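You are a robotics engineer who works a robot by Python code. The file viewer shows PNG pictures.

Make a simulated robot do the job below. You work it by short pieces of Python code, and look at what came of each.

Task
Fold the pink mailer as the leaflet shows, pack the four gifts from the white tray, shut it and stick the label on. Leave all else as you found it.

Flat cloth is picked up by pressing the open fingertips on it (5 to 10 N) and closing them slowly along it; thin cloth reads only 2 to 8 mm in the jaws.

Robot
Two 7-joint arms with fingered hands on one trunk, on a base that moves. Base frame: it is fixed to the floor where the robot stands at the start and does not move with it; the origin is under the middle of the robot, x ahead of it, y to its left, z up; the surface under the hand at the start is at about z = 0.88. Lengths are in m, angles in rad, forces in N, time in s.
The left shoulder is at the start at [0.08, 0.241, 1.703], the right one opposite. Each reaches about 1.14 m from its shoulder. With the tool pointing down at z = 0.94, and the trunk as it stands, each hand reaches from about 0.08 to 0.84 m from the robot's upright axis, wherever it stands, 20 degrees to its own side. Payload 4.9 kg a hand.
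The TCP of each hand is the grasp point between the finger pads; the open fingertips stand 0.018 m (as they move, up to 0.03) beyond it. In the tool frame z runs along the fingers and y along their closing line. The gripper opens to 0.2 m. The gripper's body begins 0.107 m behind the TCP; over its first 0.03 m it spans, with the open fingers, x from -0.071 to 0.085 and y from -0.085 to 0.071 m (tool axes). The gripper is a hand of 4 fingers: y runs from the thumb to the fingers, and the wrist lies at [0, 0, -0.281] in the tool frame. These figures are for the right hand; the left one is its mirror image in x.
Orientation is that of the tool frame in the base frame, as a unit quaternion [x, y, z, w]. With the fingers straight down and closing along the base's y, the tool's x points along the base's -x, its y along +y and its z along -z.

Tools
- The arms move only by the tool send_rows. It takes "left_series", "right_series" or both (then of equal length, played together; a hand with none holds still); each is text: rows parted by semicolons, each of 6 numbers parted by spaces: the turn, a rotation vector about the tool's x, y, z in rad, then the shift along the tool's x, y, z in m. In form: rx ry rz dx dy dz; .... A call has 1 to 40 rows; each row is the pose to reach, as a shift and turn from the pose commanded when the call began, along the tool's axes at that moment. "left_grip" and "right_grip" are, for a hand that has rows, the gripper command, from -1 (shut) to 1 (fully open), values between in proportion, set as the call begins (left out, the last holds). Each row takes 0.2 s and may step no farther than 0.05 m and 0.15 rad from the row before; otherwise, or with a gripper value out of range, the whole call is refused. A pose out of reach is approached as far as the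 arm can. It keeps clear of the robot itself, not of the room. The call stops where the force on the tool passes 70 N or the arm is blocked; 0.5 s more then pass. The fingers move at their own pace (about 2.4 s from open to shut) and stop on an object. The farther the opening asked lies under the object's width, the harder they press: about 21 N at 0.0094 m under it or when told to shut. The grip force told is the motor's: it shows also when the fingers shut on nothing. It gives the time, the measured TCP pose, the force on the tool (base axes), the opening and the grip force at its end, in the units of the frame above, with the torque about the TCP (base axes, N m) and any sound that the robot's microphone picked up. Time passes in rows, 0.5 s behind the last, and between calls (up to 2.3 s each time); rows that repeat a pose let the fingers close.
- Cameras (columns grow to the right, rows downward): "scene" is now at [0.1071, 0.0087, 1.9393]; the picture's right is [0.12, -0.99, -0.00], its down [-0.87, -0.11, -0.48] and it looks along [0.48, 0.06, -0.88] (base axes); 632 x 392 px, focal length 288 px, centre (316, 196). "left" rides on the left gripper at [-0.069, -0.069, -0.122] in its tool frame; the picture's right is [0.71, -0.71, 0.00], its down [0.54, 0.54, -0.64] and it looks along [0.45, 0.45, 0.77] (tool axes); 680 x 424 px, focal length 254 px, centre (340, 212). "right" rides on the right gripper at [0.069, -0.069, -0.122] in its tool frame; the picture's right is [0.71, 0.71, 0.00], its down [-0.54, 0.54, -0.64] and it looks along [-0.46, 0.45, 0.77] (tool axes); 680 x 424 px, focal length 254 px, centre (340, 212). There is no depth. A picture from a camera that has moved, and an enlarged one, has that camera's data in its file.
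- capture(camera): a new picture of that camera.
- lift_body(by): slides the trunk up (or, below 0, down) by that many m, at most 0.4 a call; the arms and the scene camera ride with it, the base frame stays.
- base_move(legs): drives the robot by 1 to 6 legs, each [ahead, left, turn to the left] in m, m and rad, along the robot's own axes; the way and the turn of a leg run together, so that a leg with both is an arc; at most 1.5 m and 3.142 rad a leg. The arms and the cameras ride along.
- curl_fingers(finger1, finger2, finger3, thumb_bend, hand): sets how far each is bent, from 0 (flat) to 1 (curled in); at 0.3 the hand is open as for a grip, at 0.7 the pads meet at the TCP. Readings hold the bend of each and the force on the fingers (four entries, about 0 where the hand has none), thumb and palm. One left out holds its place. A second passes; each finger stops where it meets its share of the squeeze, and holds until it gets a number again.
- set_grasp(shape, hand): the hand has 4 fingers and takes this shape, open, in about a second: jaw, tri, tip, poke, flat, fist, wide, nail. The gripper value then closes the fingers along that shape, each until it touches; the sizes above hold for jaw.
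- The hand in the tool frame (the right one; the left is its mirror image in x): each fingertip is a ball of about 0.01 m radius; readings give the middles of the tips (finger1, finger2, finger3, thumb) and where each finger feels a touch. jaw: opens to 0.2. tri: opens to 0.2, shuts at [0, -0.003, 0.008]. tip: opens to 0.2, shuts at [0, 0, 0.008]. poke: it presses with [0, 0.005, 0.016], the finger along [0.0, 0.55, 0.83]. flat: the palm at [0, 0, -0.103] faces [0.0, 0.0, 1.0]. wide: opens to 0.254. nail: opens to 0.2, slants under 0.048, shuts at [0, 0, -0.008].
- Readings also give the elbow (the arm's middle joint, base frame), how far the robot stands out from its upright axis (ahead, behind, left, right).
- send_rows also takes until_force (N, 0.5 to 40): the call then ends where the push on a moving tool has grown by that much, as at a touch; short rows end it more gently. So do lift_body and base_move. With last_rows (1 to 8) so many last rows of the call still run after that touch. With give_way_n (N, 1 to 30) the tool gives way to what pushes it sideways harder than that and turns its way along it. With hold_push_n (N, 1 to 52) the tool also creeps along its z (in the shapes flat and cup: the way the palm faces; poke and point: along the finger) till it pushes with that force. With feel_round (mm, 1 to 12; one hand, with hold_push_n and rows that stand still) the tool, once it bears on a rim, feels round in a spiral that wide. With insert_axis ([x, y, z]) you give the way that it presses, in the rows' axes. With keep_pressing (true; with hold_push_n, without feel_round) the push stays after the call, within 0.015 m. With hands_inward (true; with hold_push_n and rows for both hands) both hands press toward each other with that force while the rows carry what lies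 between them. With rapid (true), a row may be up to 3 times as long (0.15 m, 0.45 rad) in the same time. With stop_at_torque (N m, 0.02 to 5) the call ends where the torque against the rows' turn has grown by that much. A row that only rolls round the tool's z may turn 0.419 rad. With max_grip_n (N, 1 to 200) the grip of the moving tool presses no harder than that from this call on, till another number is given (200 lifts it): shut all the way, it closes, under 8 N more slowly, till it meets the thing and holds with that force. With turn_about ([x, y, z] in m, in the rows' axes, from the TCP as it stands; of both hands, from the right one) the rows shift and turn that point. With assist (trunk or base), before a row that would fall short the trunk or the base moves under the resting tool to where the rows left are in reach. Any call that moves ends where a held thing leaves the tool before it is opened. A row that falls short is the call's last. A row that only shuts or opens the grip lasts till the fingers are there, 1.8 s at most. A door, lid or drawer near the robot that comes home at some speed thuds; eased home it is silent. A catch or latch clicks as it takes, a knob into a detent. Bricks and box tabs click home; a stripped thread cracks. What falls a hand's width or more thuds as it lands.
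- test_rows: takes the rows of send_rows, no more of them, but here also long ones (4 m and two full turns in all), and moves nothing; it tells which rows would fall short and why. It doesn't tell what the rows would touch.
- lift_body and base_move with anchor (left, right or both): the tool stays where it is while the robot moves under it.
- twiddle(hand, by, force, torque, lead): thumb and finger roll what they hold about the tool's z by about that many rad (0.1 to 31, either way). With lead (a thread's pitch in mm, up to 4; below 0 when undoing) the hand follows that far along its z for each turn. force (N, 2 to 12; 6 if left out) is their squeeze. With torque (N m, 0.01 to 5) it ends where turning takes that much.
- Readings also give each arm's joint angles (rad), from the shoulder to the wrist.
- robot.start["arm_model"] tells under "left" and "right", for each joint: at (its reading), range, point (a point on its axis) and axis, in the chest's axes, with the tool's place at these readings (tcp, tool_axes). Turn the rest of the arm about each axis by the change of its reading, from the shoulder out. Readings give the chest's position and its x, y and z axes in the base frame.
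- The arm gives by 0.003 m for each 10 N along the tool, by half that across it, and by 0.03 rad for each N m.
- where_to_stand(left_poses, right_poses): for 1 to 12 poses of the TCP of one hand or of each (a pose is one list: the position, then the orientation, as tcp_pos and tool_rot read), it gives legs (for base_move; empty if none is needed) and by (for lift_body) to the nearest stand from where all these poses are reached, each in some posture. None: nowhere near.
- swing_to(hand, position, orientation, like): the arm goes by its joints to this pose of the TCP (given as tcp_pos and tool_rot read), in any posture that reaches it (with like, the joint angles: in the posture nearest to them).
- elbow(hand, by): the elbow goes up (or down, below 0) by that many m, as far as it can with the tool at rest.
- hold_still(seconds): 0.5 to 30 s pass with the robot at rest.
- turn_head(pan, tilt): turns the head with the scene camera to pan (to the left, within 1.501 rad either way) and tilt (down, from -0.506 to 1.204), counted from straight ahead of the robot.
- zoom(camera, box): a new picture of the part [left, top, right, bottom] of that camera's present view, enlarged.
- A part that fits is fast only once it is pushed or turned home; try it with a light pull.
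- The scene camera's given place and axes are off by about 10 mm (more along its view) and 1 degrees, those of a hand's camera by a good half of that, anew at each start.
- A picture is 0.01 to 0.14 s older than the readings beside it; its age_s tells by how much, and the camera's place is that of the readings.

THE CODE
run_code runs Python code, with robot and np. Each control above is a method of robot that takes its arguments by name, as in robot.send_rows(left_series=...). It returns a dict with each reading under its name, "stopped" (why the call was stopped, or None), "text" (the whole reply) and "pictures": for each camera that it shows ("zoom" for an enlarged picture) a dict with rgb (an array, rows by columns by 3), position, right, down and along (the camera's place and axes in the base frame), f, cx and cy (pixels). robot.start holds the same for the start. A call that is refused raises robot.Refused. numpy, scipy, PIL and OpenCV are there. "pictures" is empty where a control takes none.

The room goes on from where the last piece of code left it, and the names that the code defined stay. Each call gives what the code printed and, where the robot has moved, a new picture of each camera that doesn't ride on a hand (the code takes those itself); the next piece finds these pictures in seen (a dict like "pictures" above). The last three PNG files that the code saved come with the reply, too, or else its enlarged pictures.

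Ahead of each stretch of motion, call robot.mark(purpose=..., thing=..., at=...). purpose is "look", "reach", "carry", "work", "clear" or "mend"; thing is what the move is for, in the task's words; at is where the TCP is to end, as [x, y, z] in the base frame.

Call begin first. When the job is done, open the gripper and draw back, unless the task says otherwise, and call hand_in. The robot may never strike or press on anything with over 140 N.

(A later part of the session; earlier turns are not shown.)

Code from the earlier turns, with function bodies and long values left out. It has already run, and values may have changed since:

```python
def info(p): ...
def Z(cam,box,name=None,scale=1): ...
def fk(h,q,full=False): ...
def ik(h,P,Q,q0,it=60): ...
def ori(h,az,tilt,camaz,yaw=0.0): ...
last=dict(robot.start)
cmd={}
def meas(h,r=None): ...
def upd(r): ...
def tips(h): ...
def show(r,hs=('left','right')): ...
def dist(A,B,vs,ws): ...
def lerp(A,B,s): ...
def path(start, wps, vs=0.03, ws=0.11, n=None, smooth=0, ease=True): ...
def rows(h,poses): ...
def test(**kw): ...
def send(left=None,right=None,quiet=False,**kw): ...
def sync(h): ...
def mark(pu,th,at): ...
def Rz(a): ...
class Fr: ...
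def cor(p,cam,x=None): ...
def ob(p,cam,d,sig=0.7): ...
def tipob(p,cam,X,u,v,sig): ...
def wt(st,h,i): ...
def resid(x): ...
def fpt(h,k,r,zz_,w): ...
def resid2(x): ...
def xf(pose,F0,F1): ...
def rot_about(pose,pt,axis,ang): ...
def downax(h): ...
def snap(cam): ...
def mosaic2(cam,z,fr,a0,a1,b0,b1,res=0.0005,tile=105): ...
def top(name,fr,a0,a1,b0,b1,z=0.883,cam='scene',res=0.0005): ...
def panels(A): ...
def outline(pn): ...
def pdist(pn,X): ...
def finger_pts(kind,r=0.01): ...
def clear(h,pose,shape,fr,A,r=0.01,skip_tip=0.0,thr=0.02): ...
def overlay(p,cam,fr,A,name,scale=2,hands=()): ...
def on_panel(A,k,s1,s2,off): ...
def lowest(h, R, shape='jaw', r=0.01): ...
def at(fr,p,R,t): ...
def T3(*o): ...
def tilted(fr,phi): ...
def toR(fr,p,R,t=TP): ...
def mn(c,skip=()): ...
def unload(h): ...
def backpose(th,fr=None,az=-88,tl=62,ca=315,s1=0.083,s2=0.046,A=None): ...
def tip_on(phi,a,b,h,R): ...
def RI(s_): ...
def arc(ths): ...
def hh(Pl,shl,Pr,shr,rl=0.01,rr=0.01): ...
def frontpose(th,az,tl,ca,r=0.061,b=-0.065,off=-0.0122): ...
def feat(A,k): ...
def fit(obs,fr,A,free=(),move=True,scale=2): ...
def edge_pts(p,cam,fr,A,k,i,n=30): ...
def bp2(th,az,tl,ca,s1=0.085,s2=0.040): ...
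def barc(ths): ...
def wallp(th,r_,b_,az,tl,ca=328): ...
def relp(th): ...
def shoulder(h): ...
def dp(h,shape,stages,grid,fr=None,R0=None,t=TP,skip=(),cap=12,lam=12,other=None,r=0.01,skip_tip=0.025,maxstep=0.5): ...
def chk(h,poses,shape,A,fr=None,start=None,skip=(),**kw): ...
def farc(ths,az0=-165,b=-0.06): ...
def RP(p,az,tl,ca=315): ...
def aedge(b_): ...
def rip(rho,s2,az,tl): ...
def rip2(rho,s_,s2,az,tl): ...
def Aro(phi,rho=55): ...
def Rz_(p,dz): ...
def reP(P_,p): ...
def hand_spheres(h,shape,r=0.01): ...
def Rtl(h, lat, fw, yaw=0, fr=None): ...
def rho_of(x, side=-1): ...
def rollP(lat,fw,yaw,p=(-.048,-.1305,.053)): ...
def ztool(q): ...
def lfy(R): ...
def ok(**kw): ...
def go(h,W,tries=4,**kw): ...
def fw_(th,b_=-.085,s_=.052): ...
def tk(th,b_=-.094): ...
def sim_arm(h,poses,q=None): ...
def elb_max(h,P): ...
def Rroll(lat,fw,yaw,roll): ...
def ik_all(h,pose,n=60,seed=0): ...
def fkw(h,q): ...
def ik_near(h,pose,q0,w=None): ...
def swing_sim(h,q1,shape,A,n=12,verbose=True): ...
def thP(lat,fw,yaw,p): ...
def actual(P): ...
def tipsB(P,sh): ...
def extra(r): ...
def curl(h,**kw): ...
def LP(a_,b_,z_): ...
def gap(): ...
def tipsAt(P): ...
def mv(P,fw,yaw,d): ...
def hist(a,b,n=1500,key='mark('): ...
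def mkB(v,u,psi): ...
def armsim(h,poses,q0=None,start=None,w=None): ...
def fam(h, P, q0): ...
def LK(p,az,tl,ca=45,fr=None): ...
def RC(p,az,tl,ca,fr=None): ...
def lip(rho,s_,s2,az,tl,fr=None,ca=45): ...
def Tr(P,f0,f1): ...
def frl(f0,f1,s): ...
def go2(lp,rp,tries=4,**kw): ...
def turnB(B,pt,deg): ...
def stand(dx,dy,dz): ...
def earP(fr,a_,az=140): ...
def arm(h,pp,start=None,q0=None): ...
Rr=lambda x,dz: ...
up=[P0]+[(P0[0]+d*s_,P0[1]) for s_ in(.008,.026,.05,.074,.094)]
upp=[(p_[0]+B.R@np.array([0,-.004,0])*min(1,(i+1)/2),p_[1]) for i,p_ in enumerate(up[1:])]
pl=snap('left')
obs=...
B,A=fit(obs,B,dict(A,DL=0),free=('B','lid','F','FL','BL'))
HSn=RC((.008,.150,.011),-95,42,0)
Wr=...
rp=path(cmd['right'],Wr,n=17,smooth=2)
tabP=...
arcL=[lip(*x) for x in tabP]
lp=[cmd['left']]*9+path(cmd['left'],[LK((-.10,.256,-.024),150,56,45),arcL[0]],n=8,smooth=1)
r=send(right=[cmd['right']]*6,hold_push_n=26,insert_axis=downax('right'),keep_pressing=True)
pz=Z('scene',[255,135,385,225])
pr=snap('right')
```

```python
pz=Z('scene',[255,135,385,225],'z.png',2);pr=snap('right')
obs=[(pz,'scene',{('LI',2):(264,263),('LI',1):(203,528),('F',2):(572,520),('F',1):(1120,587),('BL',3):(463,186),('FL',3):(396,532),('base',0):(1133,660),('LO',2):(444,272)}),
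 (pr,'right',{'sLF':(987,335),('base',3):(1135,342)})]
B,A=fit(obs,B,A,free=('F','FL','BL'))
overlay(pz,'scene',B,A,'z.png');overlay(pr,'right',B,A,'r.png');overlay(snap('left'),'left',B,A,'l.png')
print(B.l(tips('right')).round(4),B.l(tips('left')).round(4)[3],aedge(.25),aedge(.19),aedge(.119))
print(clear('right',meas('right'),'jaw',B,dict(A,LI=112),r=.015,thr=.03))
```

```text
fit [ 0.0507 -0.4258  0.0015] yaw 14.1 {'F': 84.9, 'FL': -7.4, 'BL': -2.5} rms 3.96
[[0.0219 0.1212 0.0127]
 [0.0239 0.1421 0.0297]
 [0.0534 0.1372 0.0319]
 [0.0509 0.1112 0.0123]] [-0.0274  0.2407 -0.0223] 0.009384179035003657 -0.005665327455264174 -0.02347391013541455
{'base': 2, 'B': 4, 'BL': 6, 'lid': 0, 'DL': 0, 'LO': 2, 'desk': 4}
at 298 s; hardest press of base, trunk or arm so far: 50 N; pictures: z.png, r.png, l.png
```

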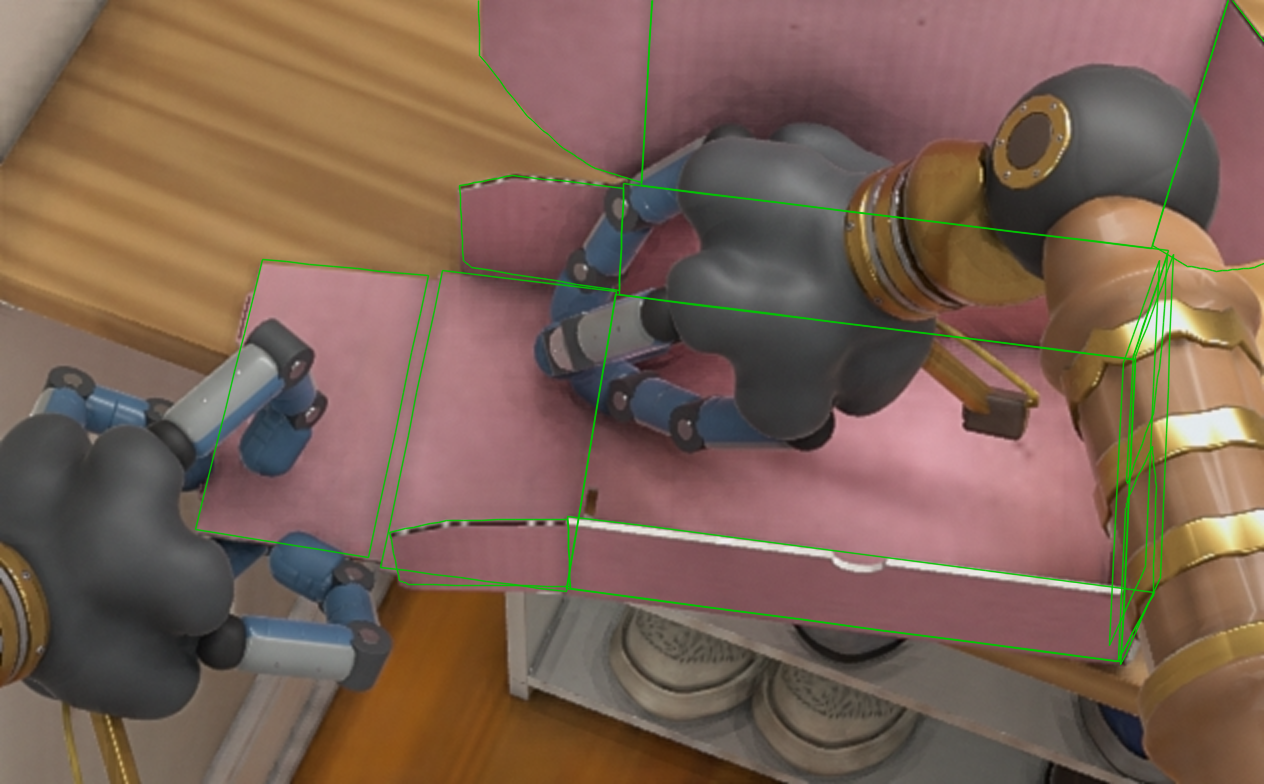

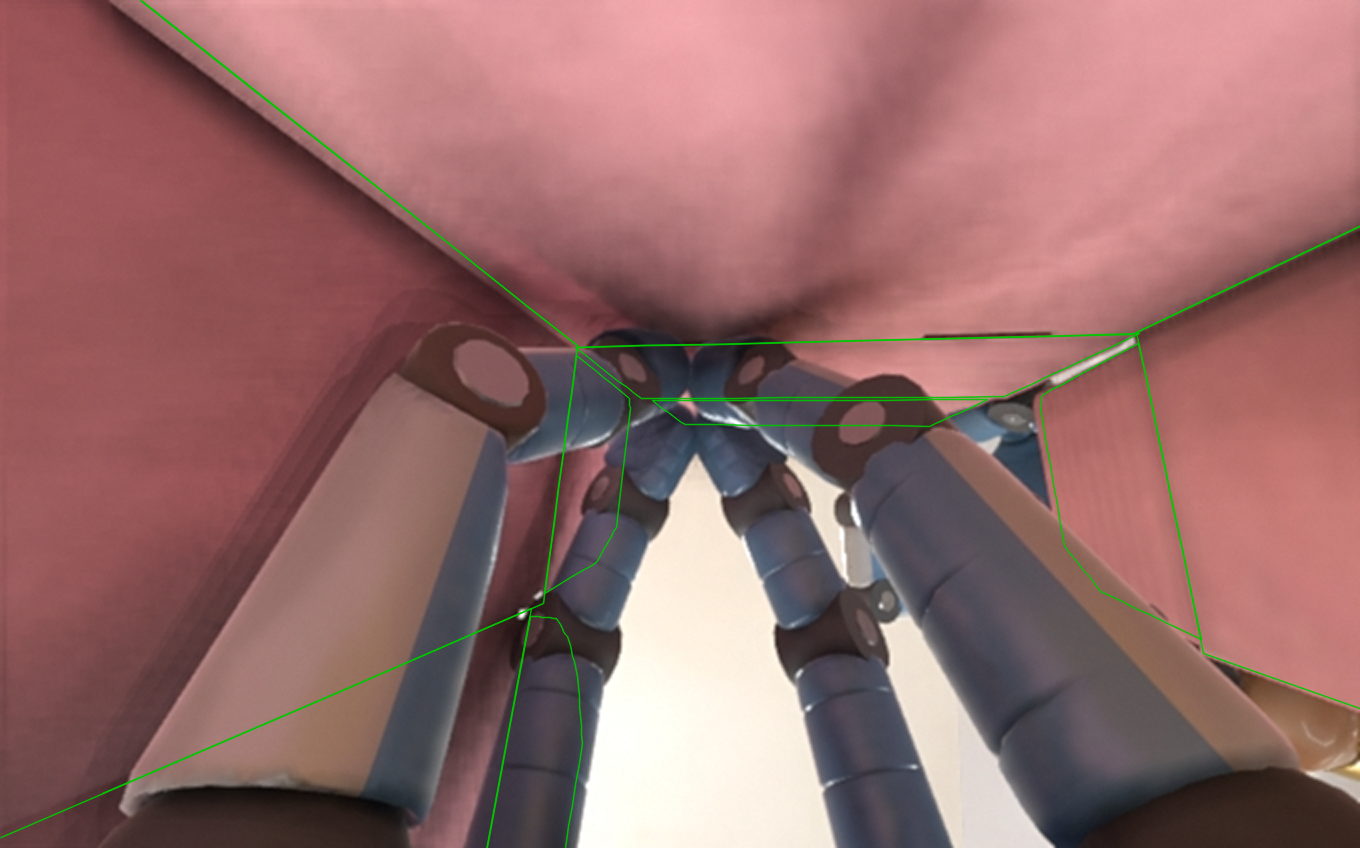

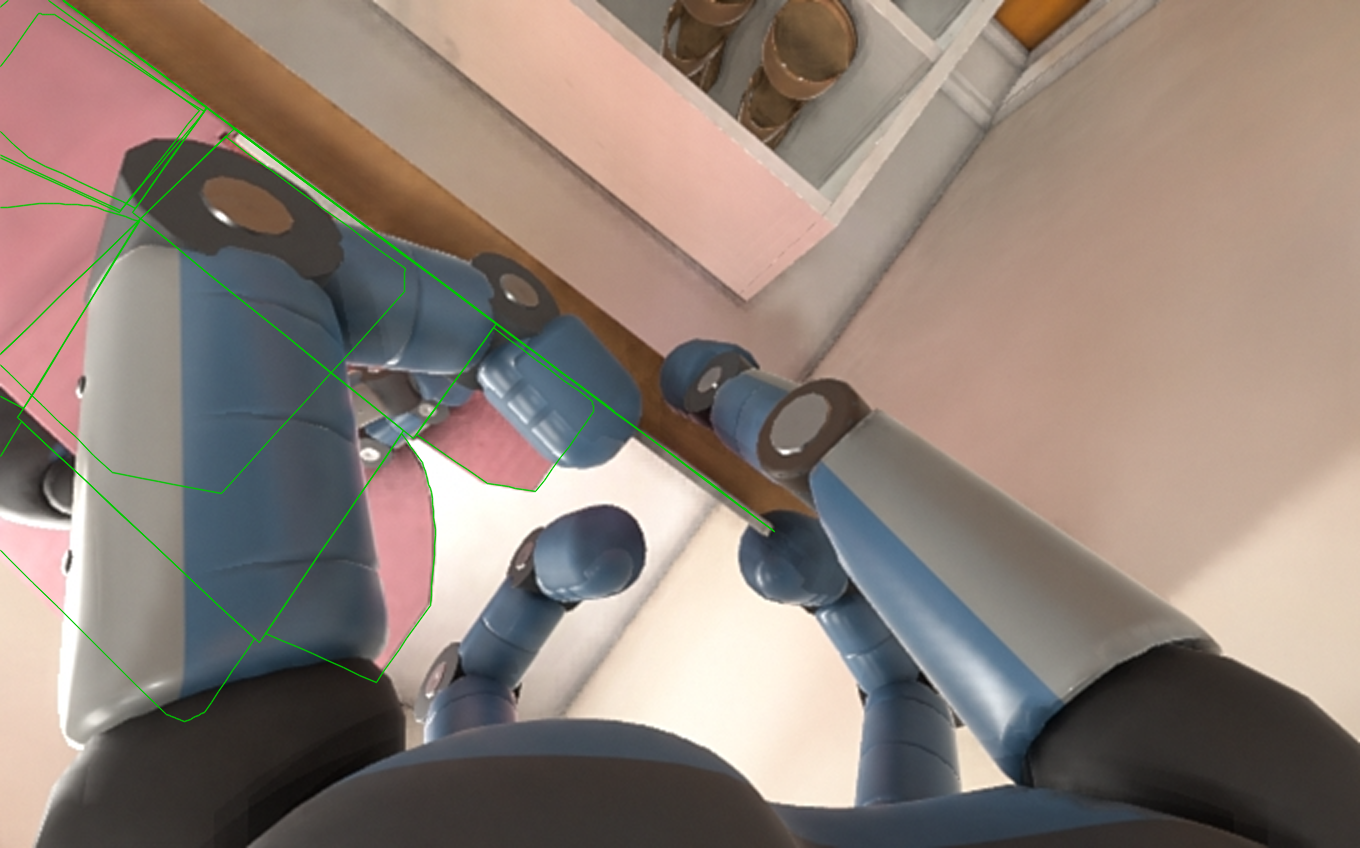

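```python
A.update(FL=-7,BL=-4)
HSn=RC((.014,.152,.011),-97,42,0)
print(clear('right',HSn,'jaw',B,dict(A,LI=112),thr=.03))
arcL=[lip(*x) for x in tabP];arcL[0]=lip(-12,.054,-.052,148,56)
for x,P in zip(tabP,arcL):print(x[0],clear('left',P,'poke',B,dict(A,LI=max(0,x[0])),thr=.025,skip_tip=.015),'hh',hh(P,'poke',HSn,'jaw'))
cmd['right']=unload('right');M_=meas('right')
rp=path(cmd['right'],[Rz_(M_,.007),Rz_(lerp(M_,HSn,.75),.008),Rz_(HSn,.002)],n=7,smooth=1)
lp=path(cmd['left'],[arcL[0]],n=7)
chk('right',rp,'jaw',A,skip=('base','LO','desk'));arm('left',lp+arcL);t_=ok(left=lp,right=rp);print(t_);assert 'every' in t_
mark('mend','pink mailer: hold the left side panel down',HSn[0])
r=go2(lp,rp)
r=send(right=[cmd['right']]*5,hold_push_n=26,insert_axis=downax('right'),keep_pressing=True)
print(B.l(tips('right')).round(4),B.l(tips('left')).round(4)[3])
pz=Z('scene',[255,135,385,225]);overlay(pz,'scene',B,A,'z.png')
pr=snap('right');overlay(pr,'right',B,A,'r.png')
```

```text
{'base': 10, 'B': 23, 'BL': 22, 'lid': 14, 'DL': 21, 'LO': -1, 'LI': 11, 'desk': 0}
-7 {'LI': 9} hh 86
15 {'LI': 0} hh 91
35 {'LI': 4} hh 86
55 {'FL': 21, 'LI': 8} hh 77
75 {'FL': 21, 'LI': 12} hh 63
95 {'FL': 20, 'LI': 14} hh 47
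114 {'FL': 14, 'LI': 14} hh 33
right 3lid 4DL 5lid 7lid 10lid 12lid 13lid
left err 0.0000 j6 -0.99 -0.72 j7 -1.21 -0.99 j5 0.8 1.03 j4min 1.55 elb x> 0.01 |y|> 0.28 u [0.27 0.27] wrist x> 0.41 wrist u [0.12 0.15]
every row is in reach
t 299.6 stopped: None
  | left joints allow a turn about the tool's z of: [5.061, -4.363]
  | right joints allow a turn about the tool's z of: [5.236, -0.873]
  | hardest press of base, trunk or arm so far: 50 N
  | stops so far: 3
  left tcp [0.4673, 0.1691, 0.8648] F [-0.1, 2.9, 1.1] M [0.02, 0.03, -0.02] w 0.0 ff [0.0, 0.0, 3.2, 0.0, 0.1, 0.1] q [-0.389, -0.237, 0.494, 1.539, 1.049, -0.717, -1.232] elb [-0.119, 0.2381, 1.1602] dcmd [-1.4  0.3  1.7]
  right tcp [0.5354, 0.0572, 0.905] F [3.8, -8.2, 18.9] M [-0.09, -0.15, -0.03] w 0.0 ff [0.1, 0.0, 0.1, 0.0, 53.1, 0.0] q [-0.178, 0.339, -0.119, 1.129, 0.771, -1.227, -2.105] elb [0.1223, -0.2466, 1.199] dcmd [-3.7 -2.8 -1.2]
t 300.8 stopped: None
  | right joints allow a turn about the tool's z of: [5.236, -0.873]
  | hardest press of base, trunk or arm so far: 50 N
  | stops so far: 3
  right tcp [0.5368, 0.0584, 0.9037] F [2.3, -8.0, 26.9] M [-0.06, -0.14, -0.02] w 0.0 ff [0.1, 0.0, 0.0, 0.0, 62.1, 0.0] q [-0.176, 0.342, -0.119, 1.121, 0.777, -1.223, -2.114] elb [0.1237, -0.2454, 1.1962] dcmd [0. 0. 0.]
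[[0.005  0.1536 0.0117]
 [0.0048 0.165  0.0191]
 [0.0169 0.1604 0.0192]
 [0.0168 0.1497 0.0117]] [-0.053   0.256  -0.0229]
at 301 s; hardest press of base, trunk or arm so far: 50 N; pictures: scene, z.png, r.png
```

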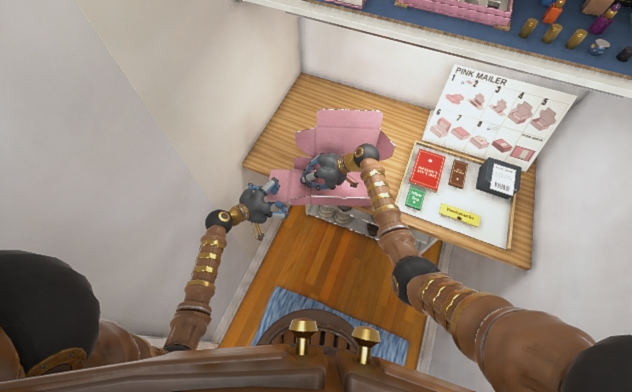

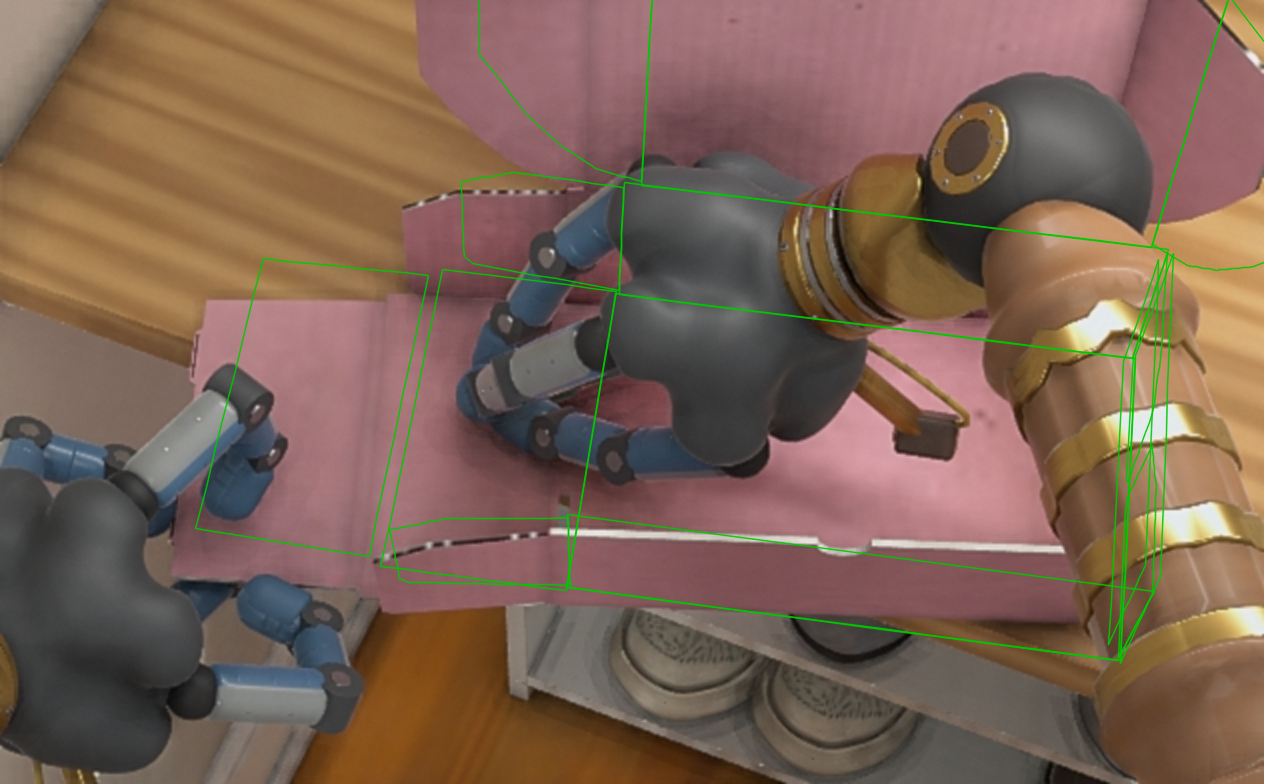

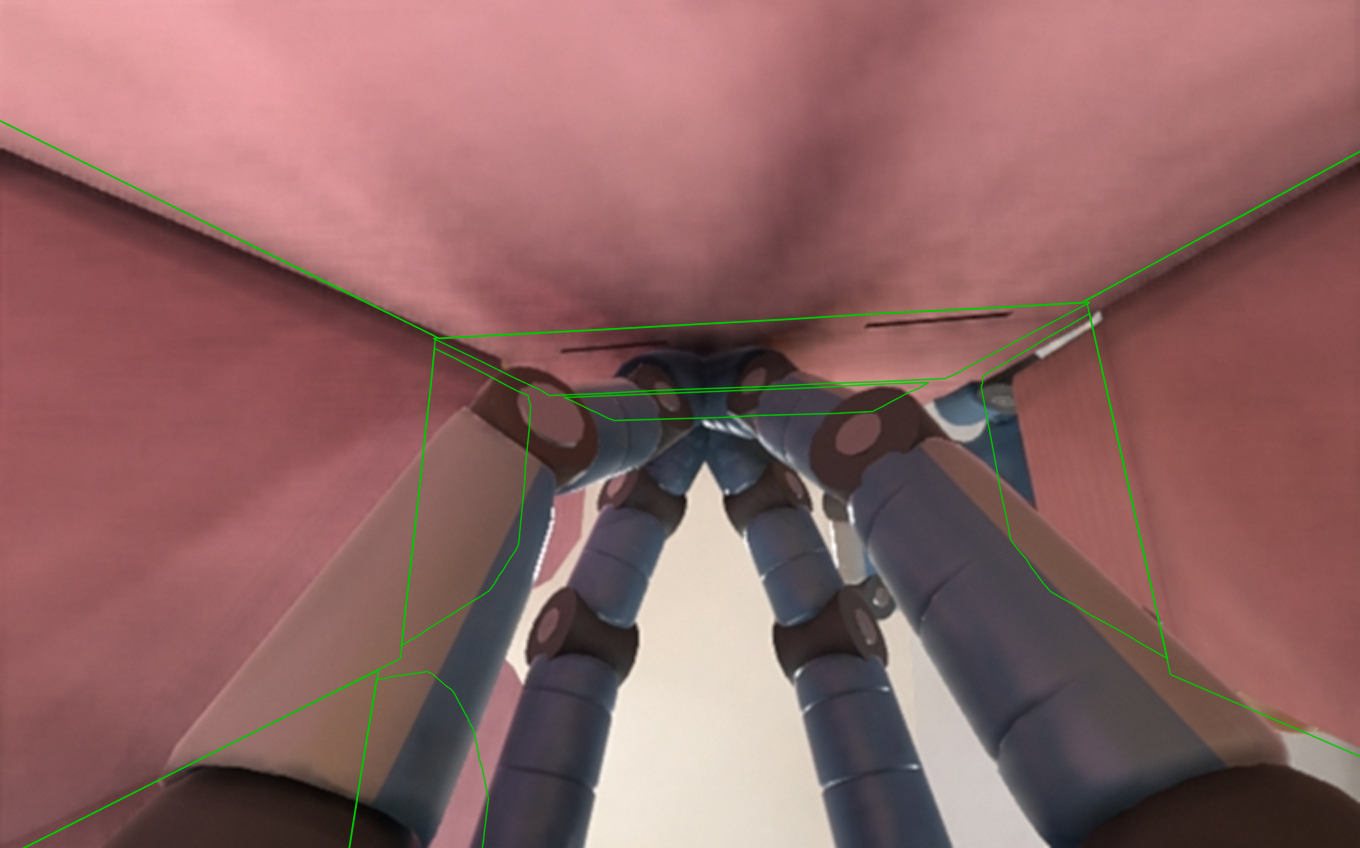

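```python
print(r['text'])
pz=Z('scene',[255,135,385,225]);pr=snap('right')
obs=[(pz,'scene',{('LI',2):(207,300),('LI',1):(173,578),('F',2):(551,532),('BL',3):(403,208),('FL',3):(374,561),('LO',2):(387,295)}),
 (pr,'right',{'sLF':(938,320),'sLB':(614,347),('base',3):(1101,316)})]
B,A=fit(obs,B,A,free=('F','FL','BL'))
overlay(pz,'scene',B,A,'z.png');overlay(pr,'right',B,A,'r.png');overlay(snap('left'),'left',B,A,'l.png')
print(B.l(tips('right')).round(4),B.l(tips('left')).round(4),aedge(.25),aedge(.19),aedge(.119))
P_,R_=meas('right');print([B.l(P_+R_@np.array(t)).round(4) for t in r['right_touch'] if t is not None])
```

```text
time: 300.8
left_tcp_pos: [0.4676, 0.1686, 0.8635]
left_tool_rot: [0.775, 0.423, 0.226, 0.411]
left_force: [0.1, 0.5, -0.4]
left_mean force: [-0.11, 0.61, 0.64]
left_moment: [0.01, 0.01, 0.01]
left_grip_width: 0.0
left_grip_force: 0.0
left_shape: poke
left_bend: [0.75, 0.75, 0.75, 0.82]
left_finger forces: [0.0, 0.0, 0.0, 0.0, 0.0, 0.0]
left_fingertips: [[-0.0338, -0.0004, -0.0393], [0.0, 0.0336, -0.0388], [0.0333, -0.0003, -0.0386], [-0.0001, 0.0006, 0.0078]]
left_joint angles: [-0.389, -0.234, 0.494, 1.536, 1.049, -0.716, -1.234]
left_elbow: [-0.1165, 0.2414, 1.1592]
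right_tcp_pos: [0.5368, 0.0584, 0.9037]
right_tool_rot: [-0.299, 0.88, 0.335, 0.154]
right_force: [2.3, -8.0, 26.9]
right_mean force: [3.34, -7.51, 24.24]
right_still pressing with: 26
right_moment: [-0.06, -0.14, -0.02]
right_grip_width: 0.0
right_grip_force: 21.0
right_shape: jaw
right_bend: [0.7, 0.68, 0.7, 0.71]
right_finger forces: [0.1, 0.0, 0.0, 0.0, 62.1, 0.0]
right_fingertips: [[0.0082, 0.0015, 0.0088], [-0.0001, 0.012, 0.0112], [-0.0075, 0.0017, 0.0087], [0.0007, -0.0083, 0.0069]]
right_touch: [-, -, -, [0.0022, -0.0059, 0.012]]
right_joint angles: [-0.176, 0.342, -0.119, 1.121, 0.777, -1.223, -2.114]
right_elbow: [0.1237, -0.2454, 1.1962]
right joints allow a turn about the tool's z of: [5.236, -0.873]
trunk travel left (down, up): [-0.622, 0.218]
robot x, y, heading: [-0.1378, -0.0445, 0.002]
stands out: [0.74, 0.3, 0.403, 0.332]
chest position: [-0.1378, -0.0452, 1.6036]
chest axes: [[1.0, 0.0036, -0.0013], [-0.0036, 1.0, 0.0003], [0.0013, -0.0003, 1.0]]
head pan, tilt: [0.122, 1.065]
hardest press of base, trunk or arm so far: 50 N
stops so far: 3
fit [ 0.0522 -0.4102  0.0015] yaw 20.3 {'F': 83.7, 'FL': -6.2, 'BL': -2.3} rms 0.86
[[0.0149 0.1381 0.0117]
 [0.016  0.1494 0.0191]
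 [0.0275 0.1435 0.0192]
 [0.0263 0.1329 0.0117]] [[-0.0835  0.2442  0.0026]
 [-0.0473  0.2586  0.0306]
 [-0.0414  0.2965  0.0024]
 [-0.0315  0.2462 -0.0229]] 0.0359985452047638 0.013752630188488265 -0.012571702580771157
[array([0.0244, 0.1374, 0.0085])]
at 301 s; hardest press of base, trunk or arm so far: 50 N; pictures: z.png, r.png, l.png
```

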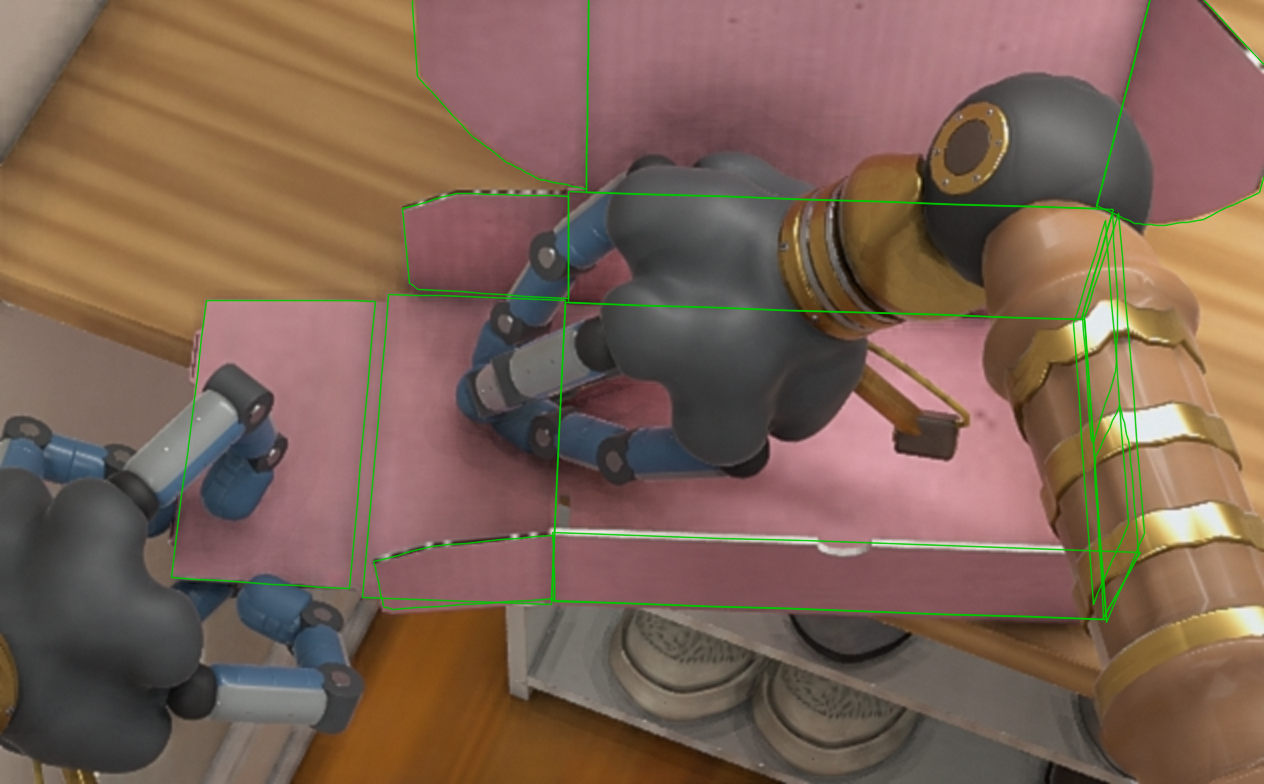

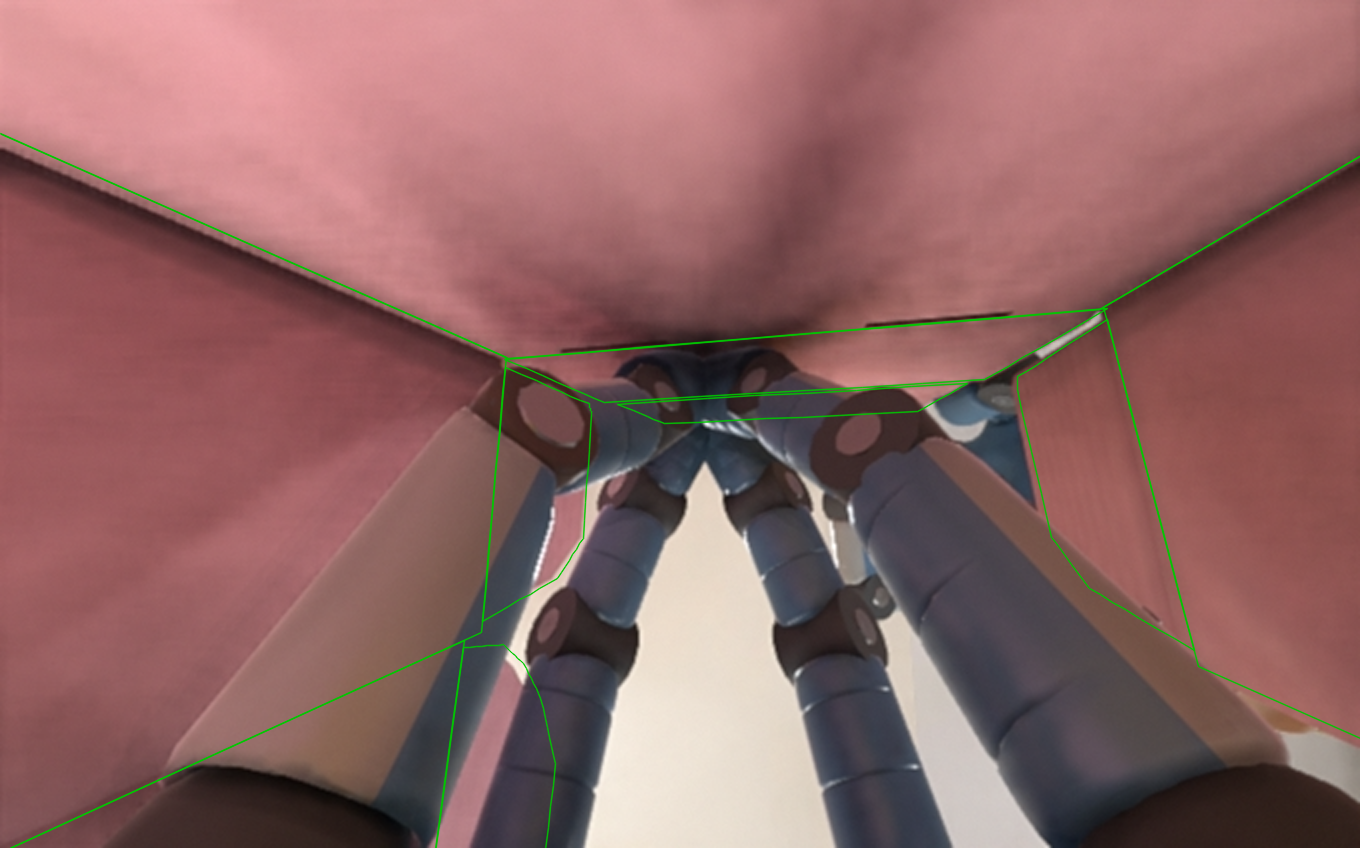

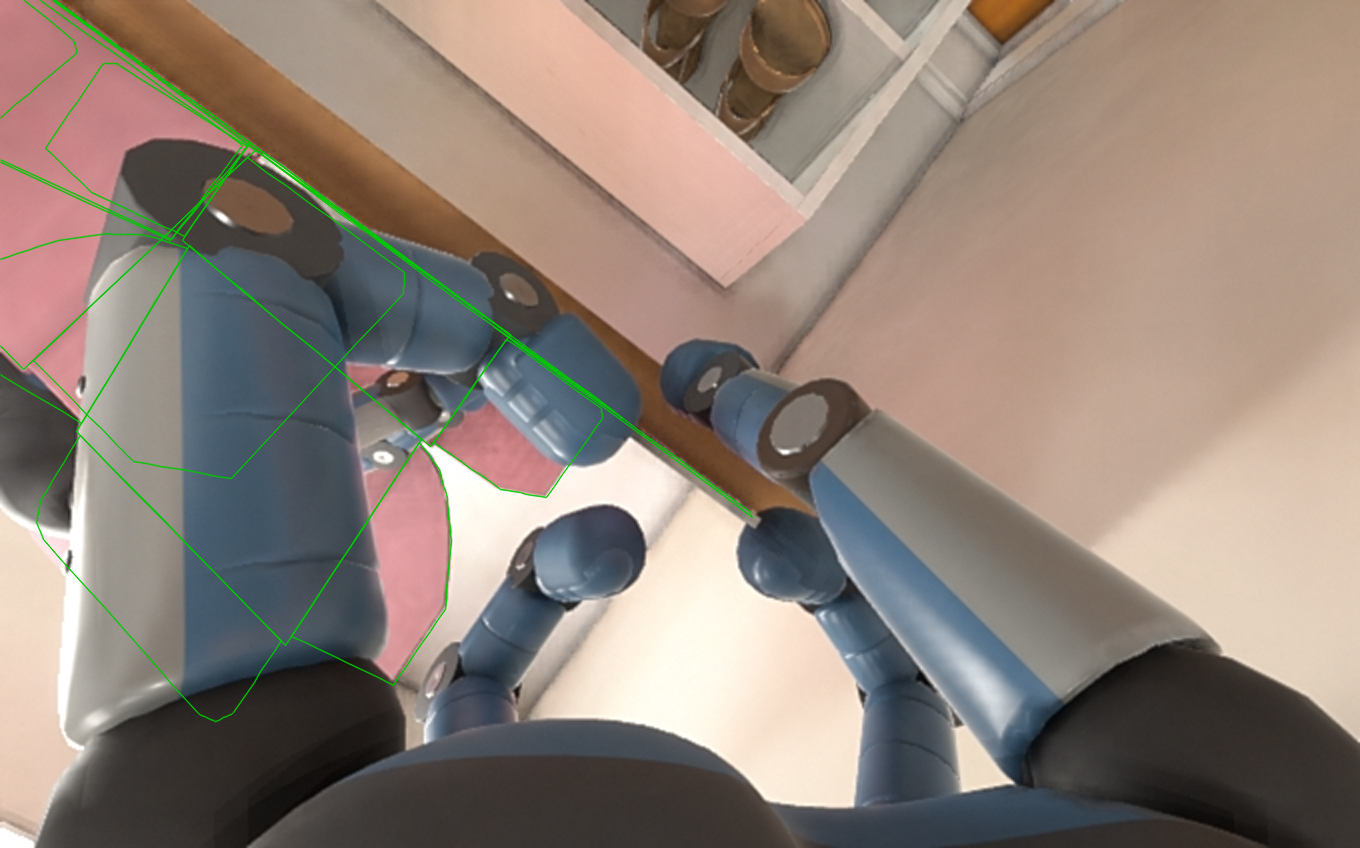

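```python
Z('right',[290,155,410,235],'a.png',2);Z('left',[160,165,260,245],'b.png',2);Z('scene',[295,165,325,190],'c.png',2)
t_=robot.test_rows(right_series='0 0 0 0 0 0');print(t_['text'],tips('right').round(4))
```

```text
every row is in reach
right fingertips at the last pose, as now bent (base frame): [[0.524, 0.065, 0.883], [0.524, 0.076, 0.89], [0.536, 0.072, 0.89], [0.536, 0.061, 0.883]] [[0.5301 0.0618 0.8942]
 [0.5301 0.0732 0.9016]
 [0.5421 0.0685 0.9017]
 [0.542  0.0579 0.8942]]
at 301 s; hardest press of base, trunk or arm so far: 50 N; pictures: scene, a.png, b.png, c.png
```

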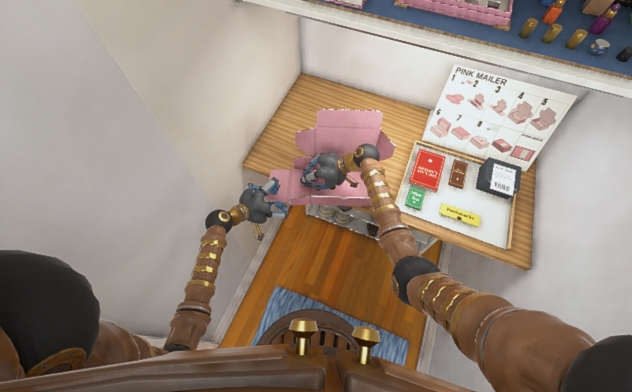

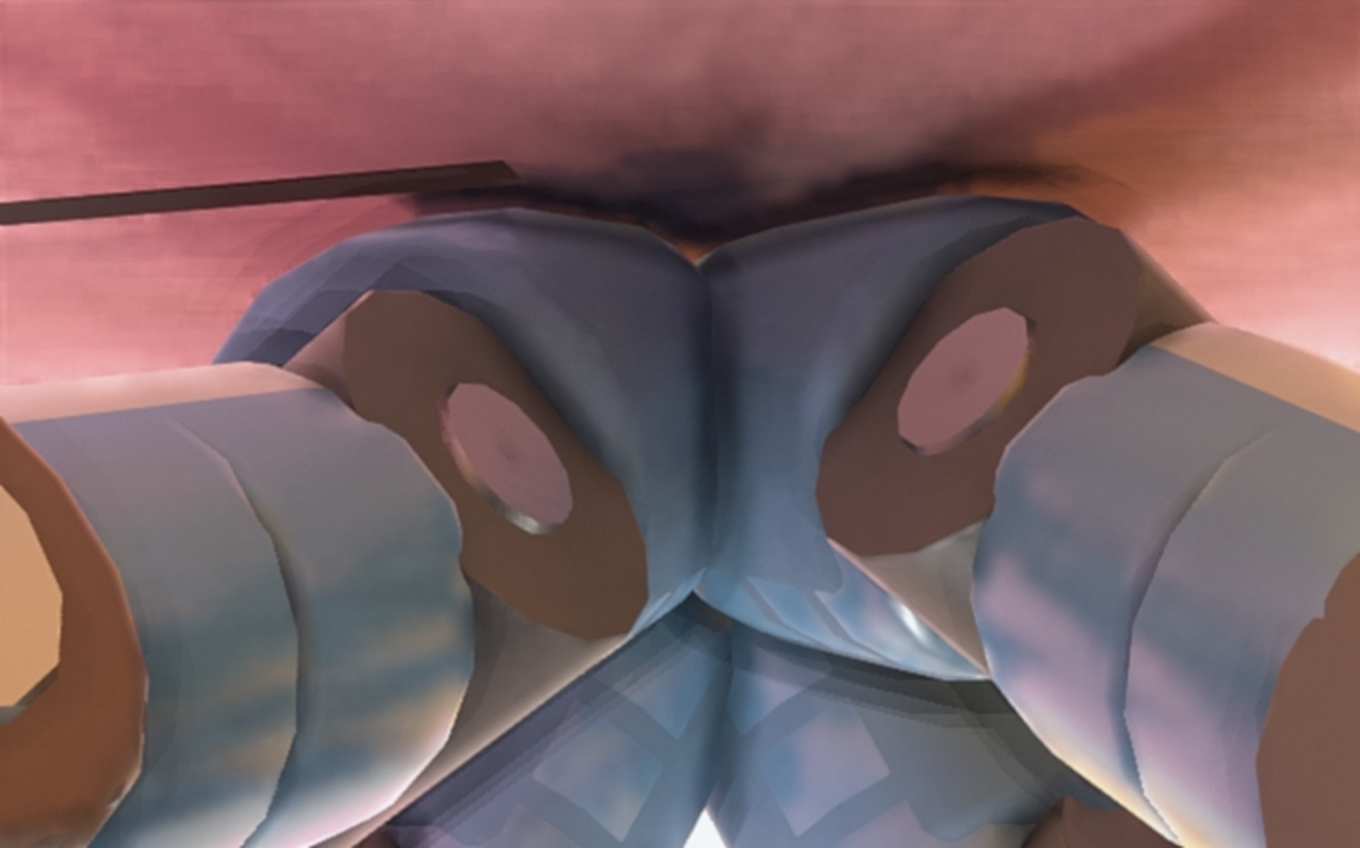

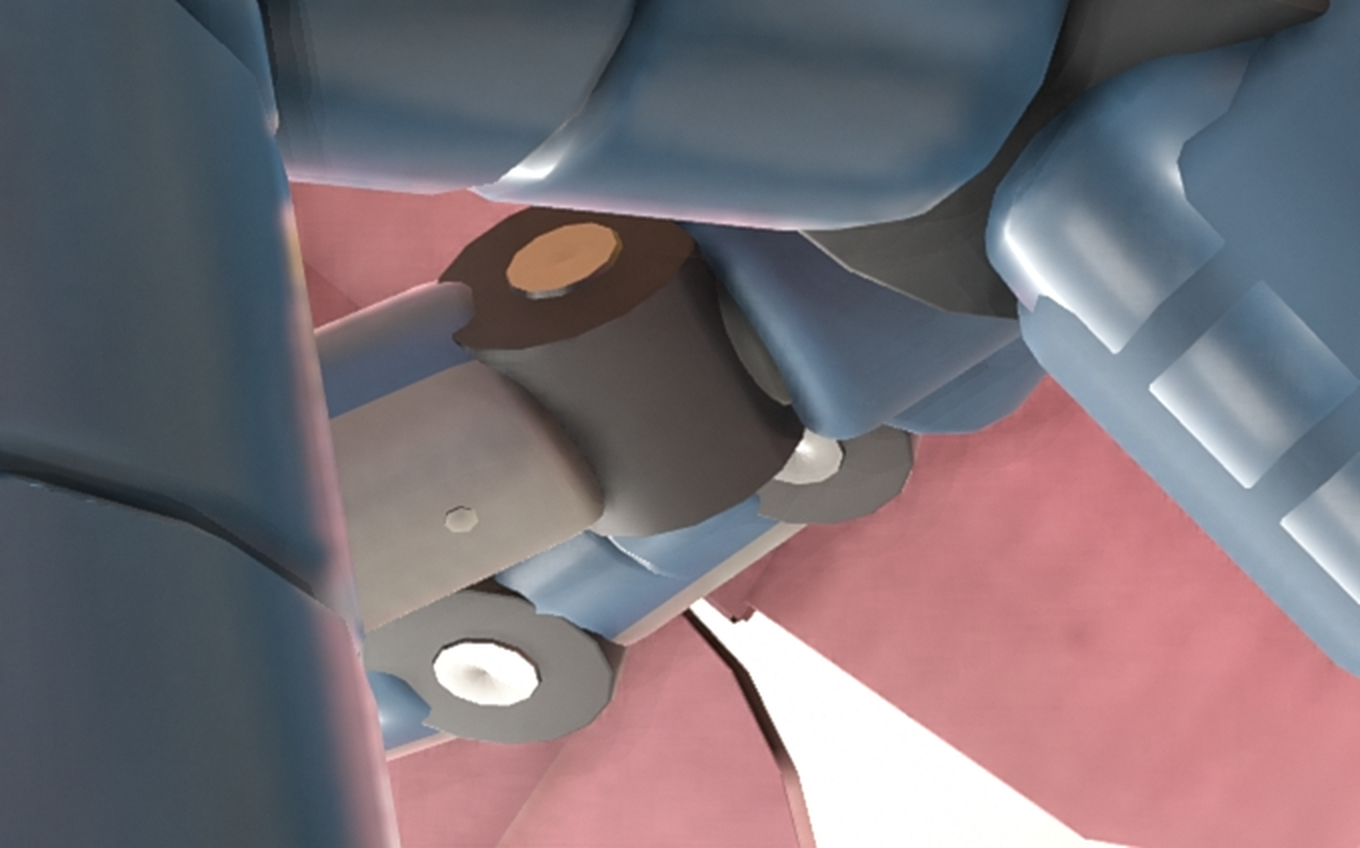

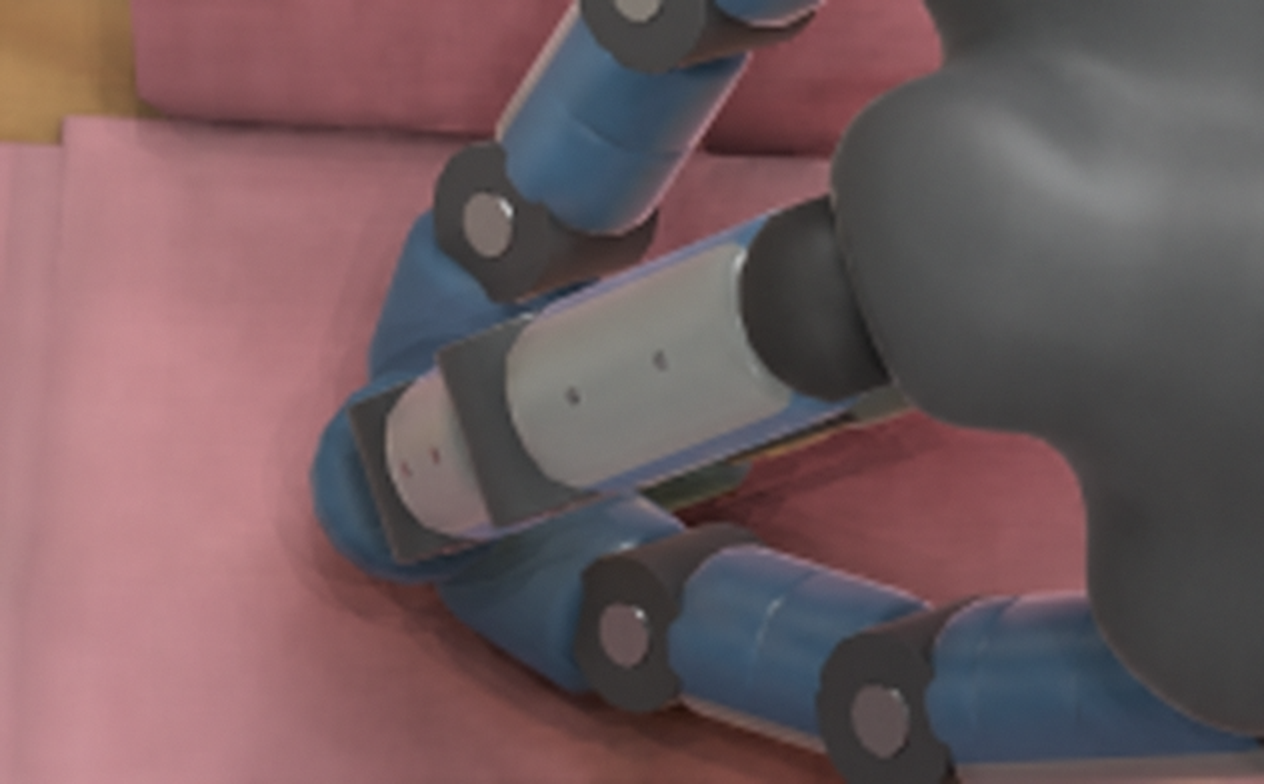

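```python
import re,ast
def truecmd(h):
    t=robot.test_rows(**{h+'_series':'0 0 0 0 0 0'})['text']
    T_=np.array(ast.literal_eval(re.search(r'\[\[.*\]\]',t).group(0)));P,R=meas(h);loc=np.array(last[h+'_fingertips'])
    return (T_-loc@R.T).mean(0),R
print(truecmd('right')[0]-meas('right')[0],truecmd('left')[0]-cmd['left'][0])
tabP=[(-6,.054,-.050,145,56),(15,.054,-.052,145,56),(35,.054,-.052,144,55),(55,.054,-.052,142,54),(75,.054,-.052,140,53),(95,.053,-.052,138,52),(116,.052,-.052,136,51)]
arcL=[lip(*x) for x in tabP]
for x,P in zip(tabP,arcL):print(x[0],clear('left',P,'poke',B,dict(A,LI=max(0,x[0])),thr=.025,skip_tip=.015),'hh',hh(P,'poke',meas('right'),'jaw'),clear('right',meas('right'),'jaw',B,dict(A,LI=max(0,x[0])),thr=.04).get('LI'))
pp=path(cmd['left'],arcL,vs=.0095,smooth=1);print(len(pp));arm('left',pp);print(ok(left=pp))
```

```text
[-0.006092    0.00313969 -0.01142556] [ 0.00019816 -0.00054452  0.00019949]
-6 {'LI': 3} hh 106 None
15 {'LI': 1} hh 108 None
35 {'LI': 5} hh 104 None
55 {'LI': 9} hh 96 None
75 {'FL': 23, 'LI': 13} hh 81 None
95 {'FL': 21, 'LI': 15} hh 65 None
116 {'FL': 13, 'LI': 15} hh 48 22
17
left err 0.0000 j6 -0.91 -0.68 j7 -1.12 -0.9 j5 0.76 1.0 j4min 1.63 elb x> -0.01 |y|> 0.29 u [0.27 0.27] wrist x> 0.38 wrist u [0.12 0.16]
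every row is in reach
at 301 s; hardest press of base, trunk or arm so far: 50 N; pictures: scene
```

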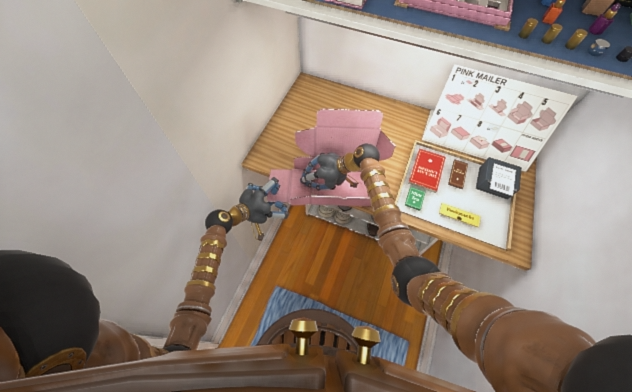

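```python
mark('work','pink mailer: crease the left inner wall',arcL[-1][0])
r=send(left=pp+[pp[-1]]*2,until_force=14)
print(B.l(tips('left')).round(4)[3],B.l(tips('right')).round(4)[3],r['right_force'])
AA=dict(A,LI=114)
pz=Z('scene',[255,135,385,225]);overlay(pz,'scene',B,AA,'z.png')
pr=snap('right');overlay(pr,'right',B,AA,'r.png');overlay(snap('left'),'left',B,AA,'l.png')
```

```text
t 307.0 stopped: None
  | left joints allow a turn about the tool's z of: [4.014, -4.014]
  | hardest press of base, trunk or arm so far: 50 N
  | stops so far: 3
  left tcp [0.4531, 0.1102, 0.944] F [-0.5, 1.4, 0.0] M [0.03, 0.0, 0.04] w 0.0 ff [0.1, 0.1, 0.0, 0.0, 1.8, 0.0] q [-0.398, -0.276, 0.398, 1.827, 0.749, -0.909, -0.89] elb [-0.1317, 0.2441, 1.1624] dcmd [-0.4 -1.3  0.3]
[-0.0524  0.1893  0.057 ] [0.0253 0.1331 0.0128] [2.7, -6.2, 24.1]
at 307 s; hardest press of base, trunk or arm so far: 50 N; pictures: scene, z.png, r.png, l.png
```

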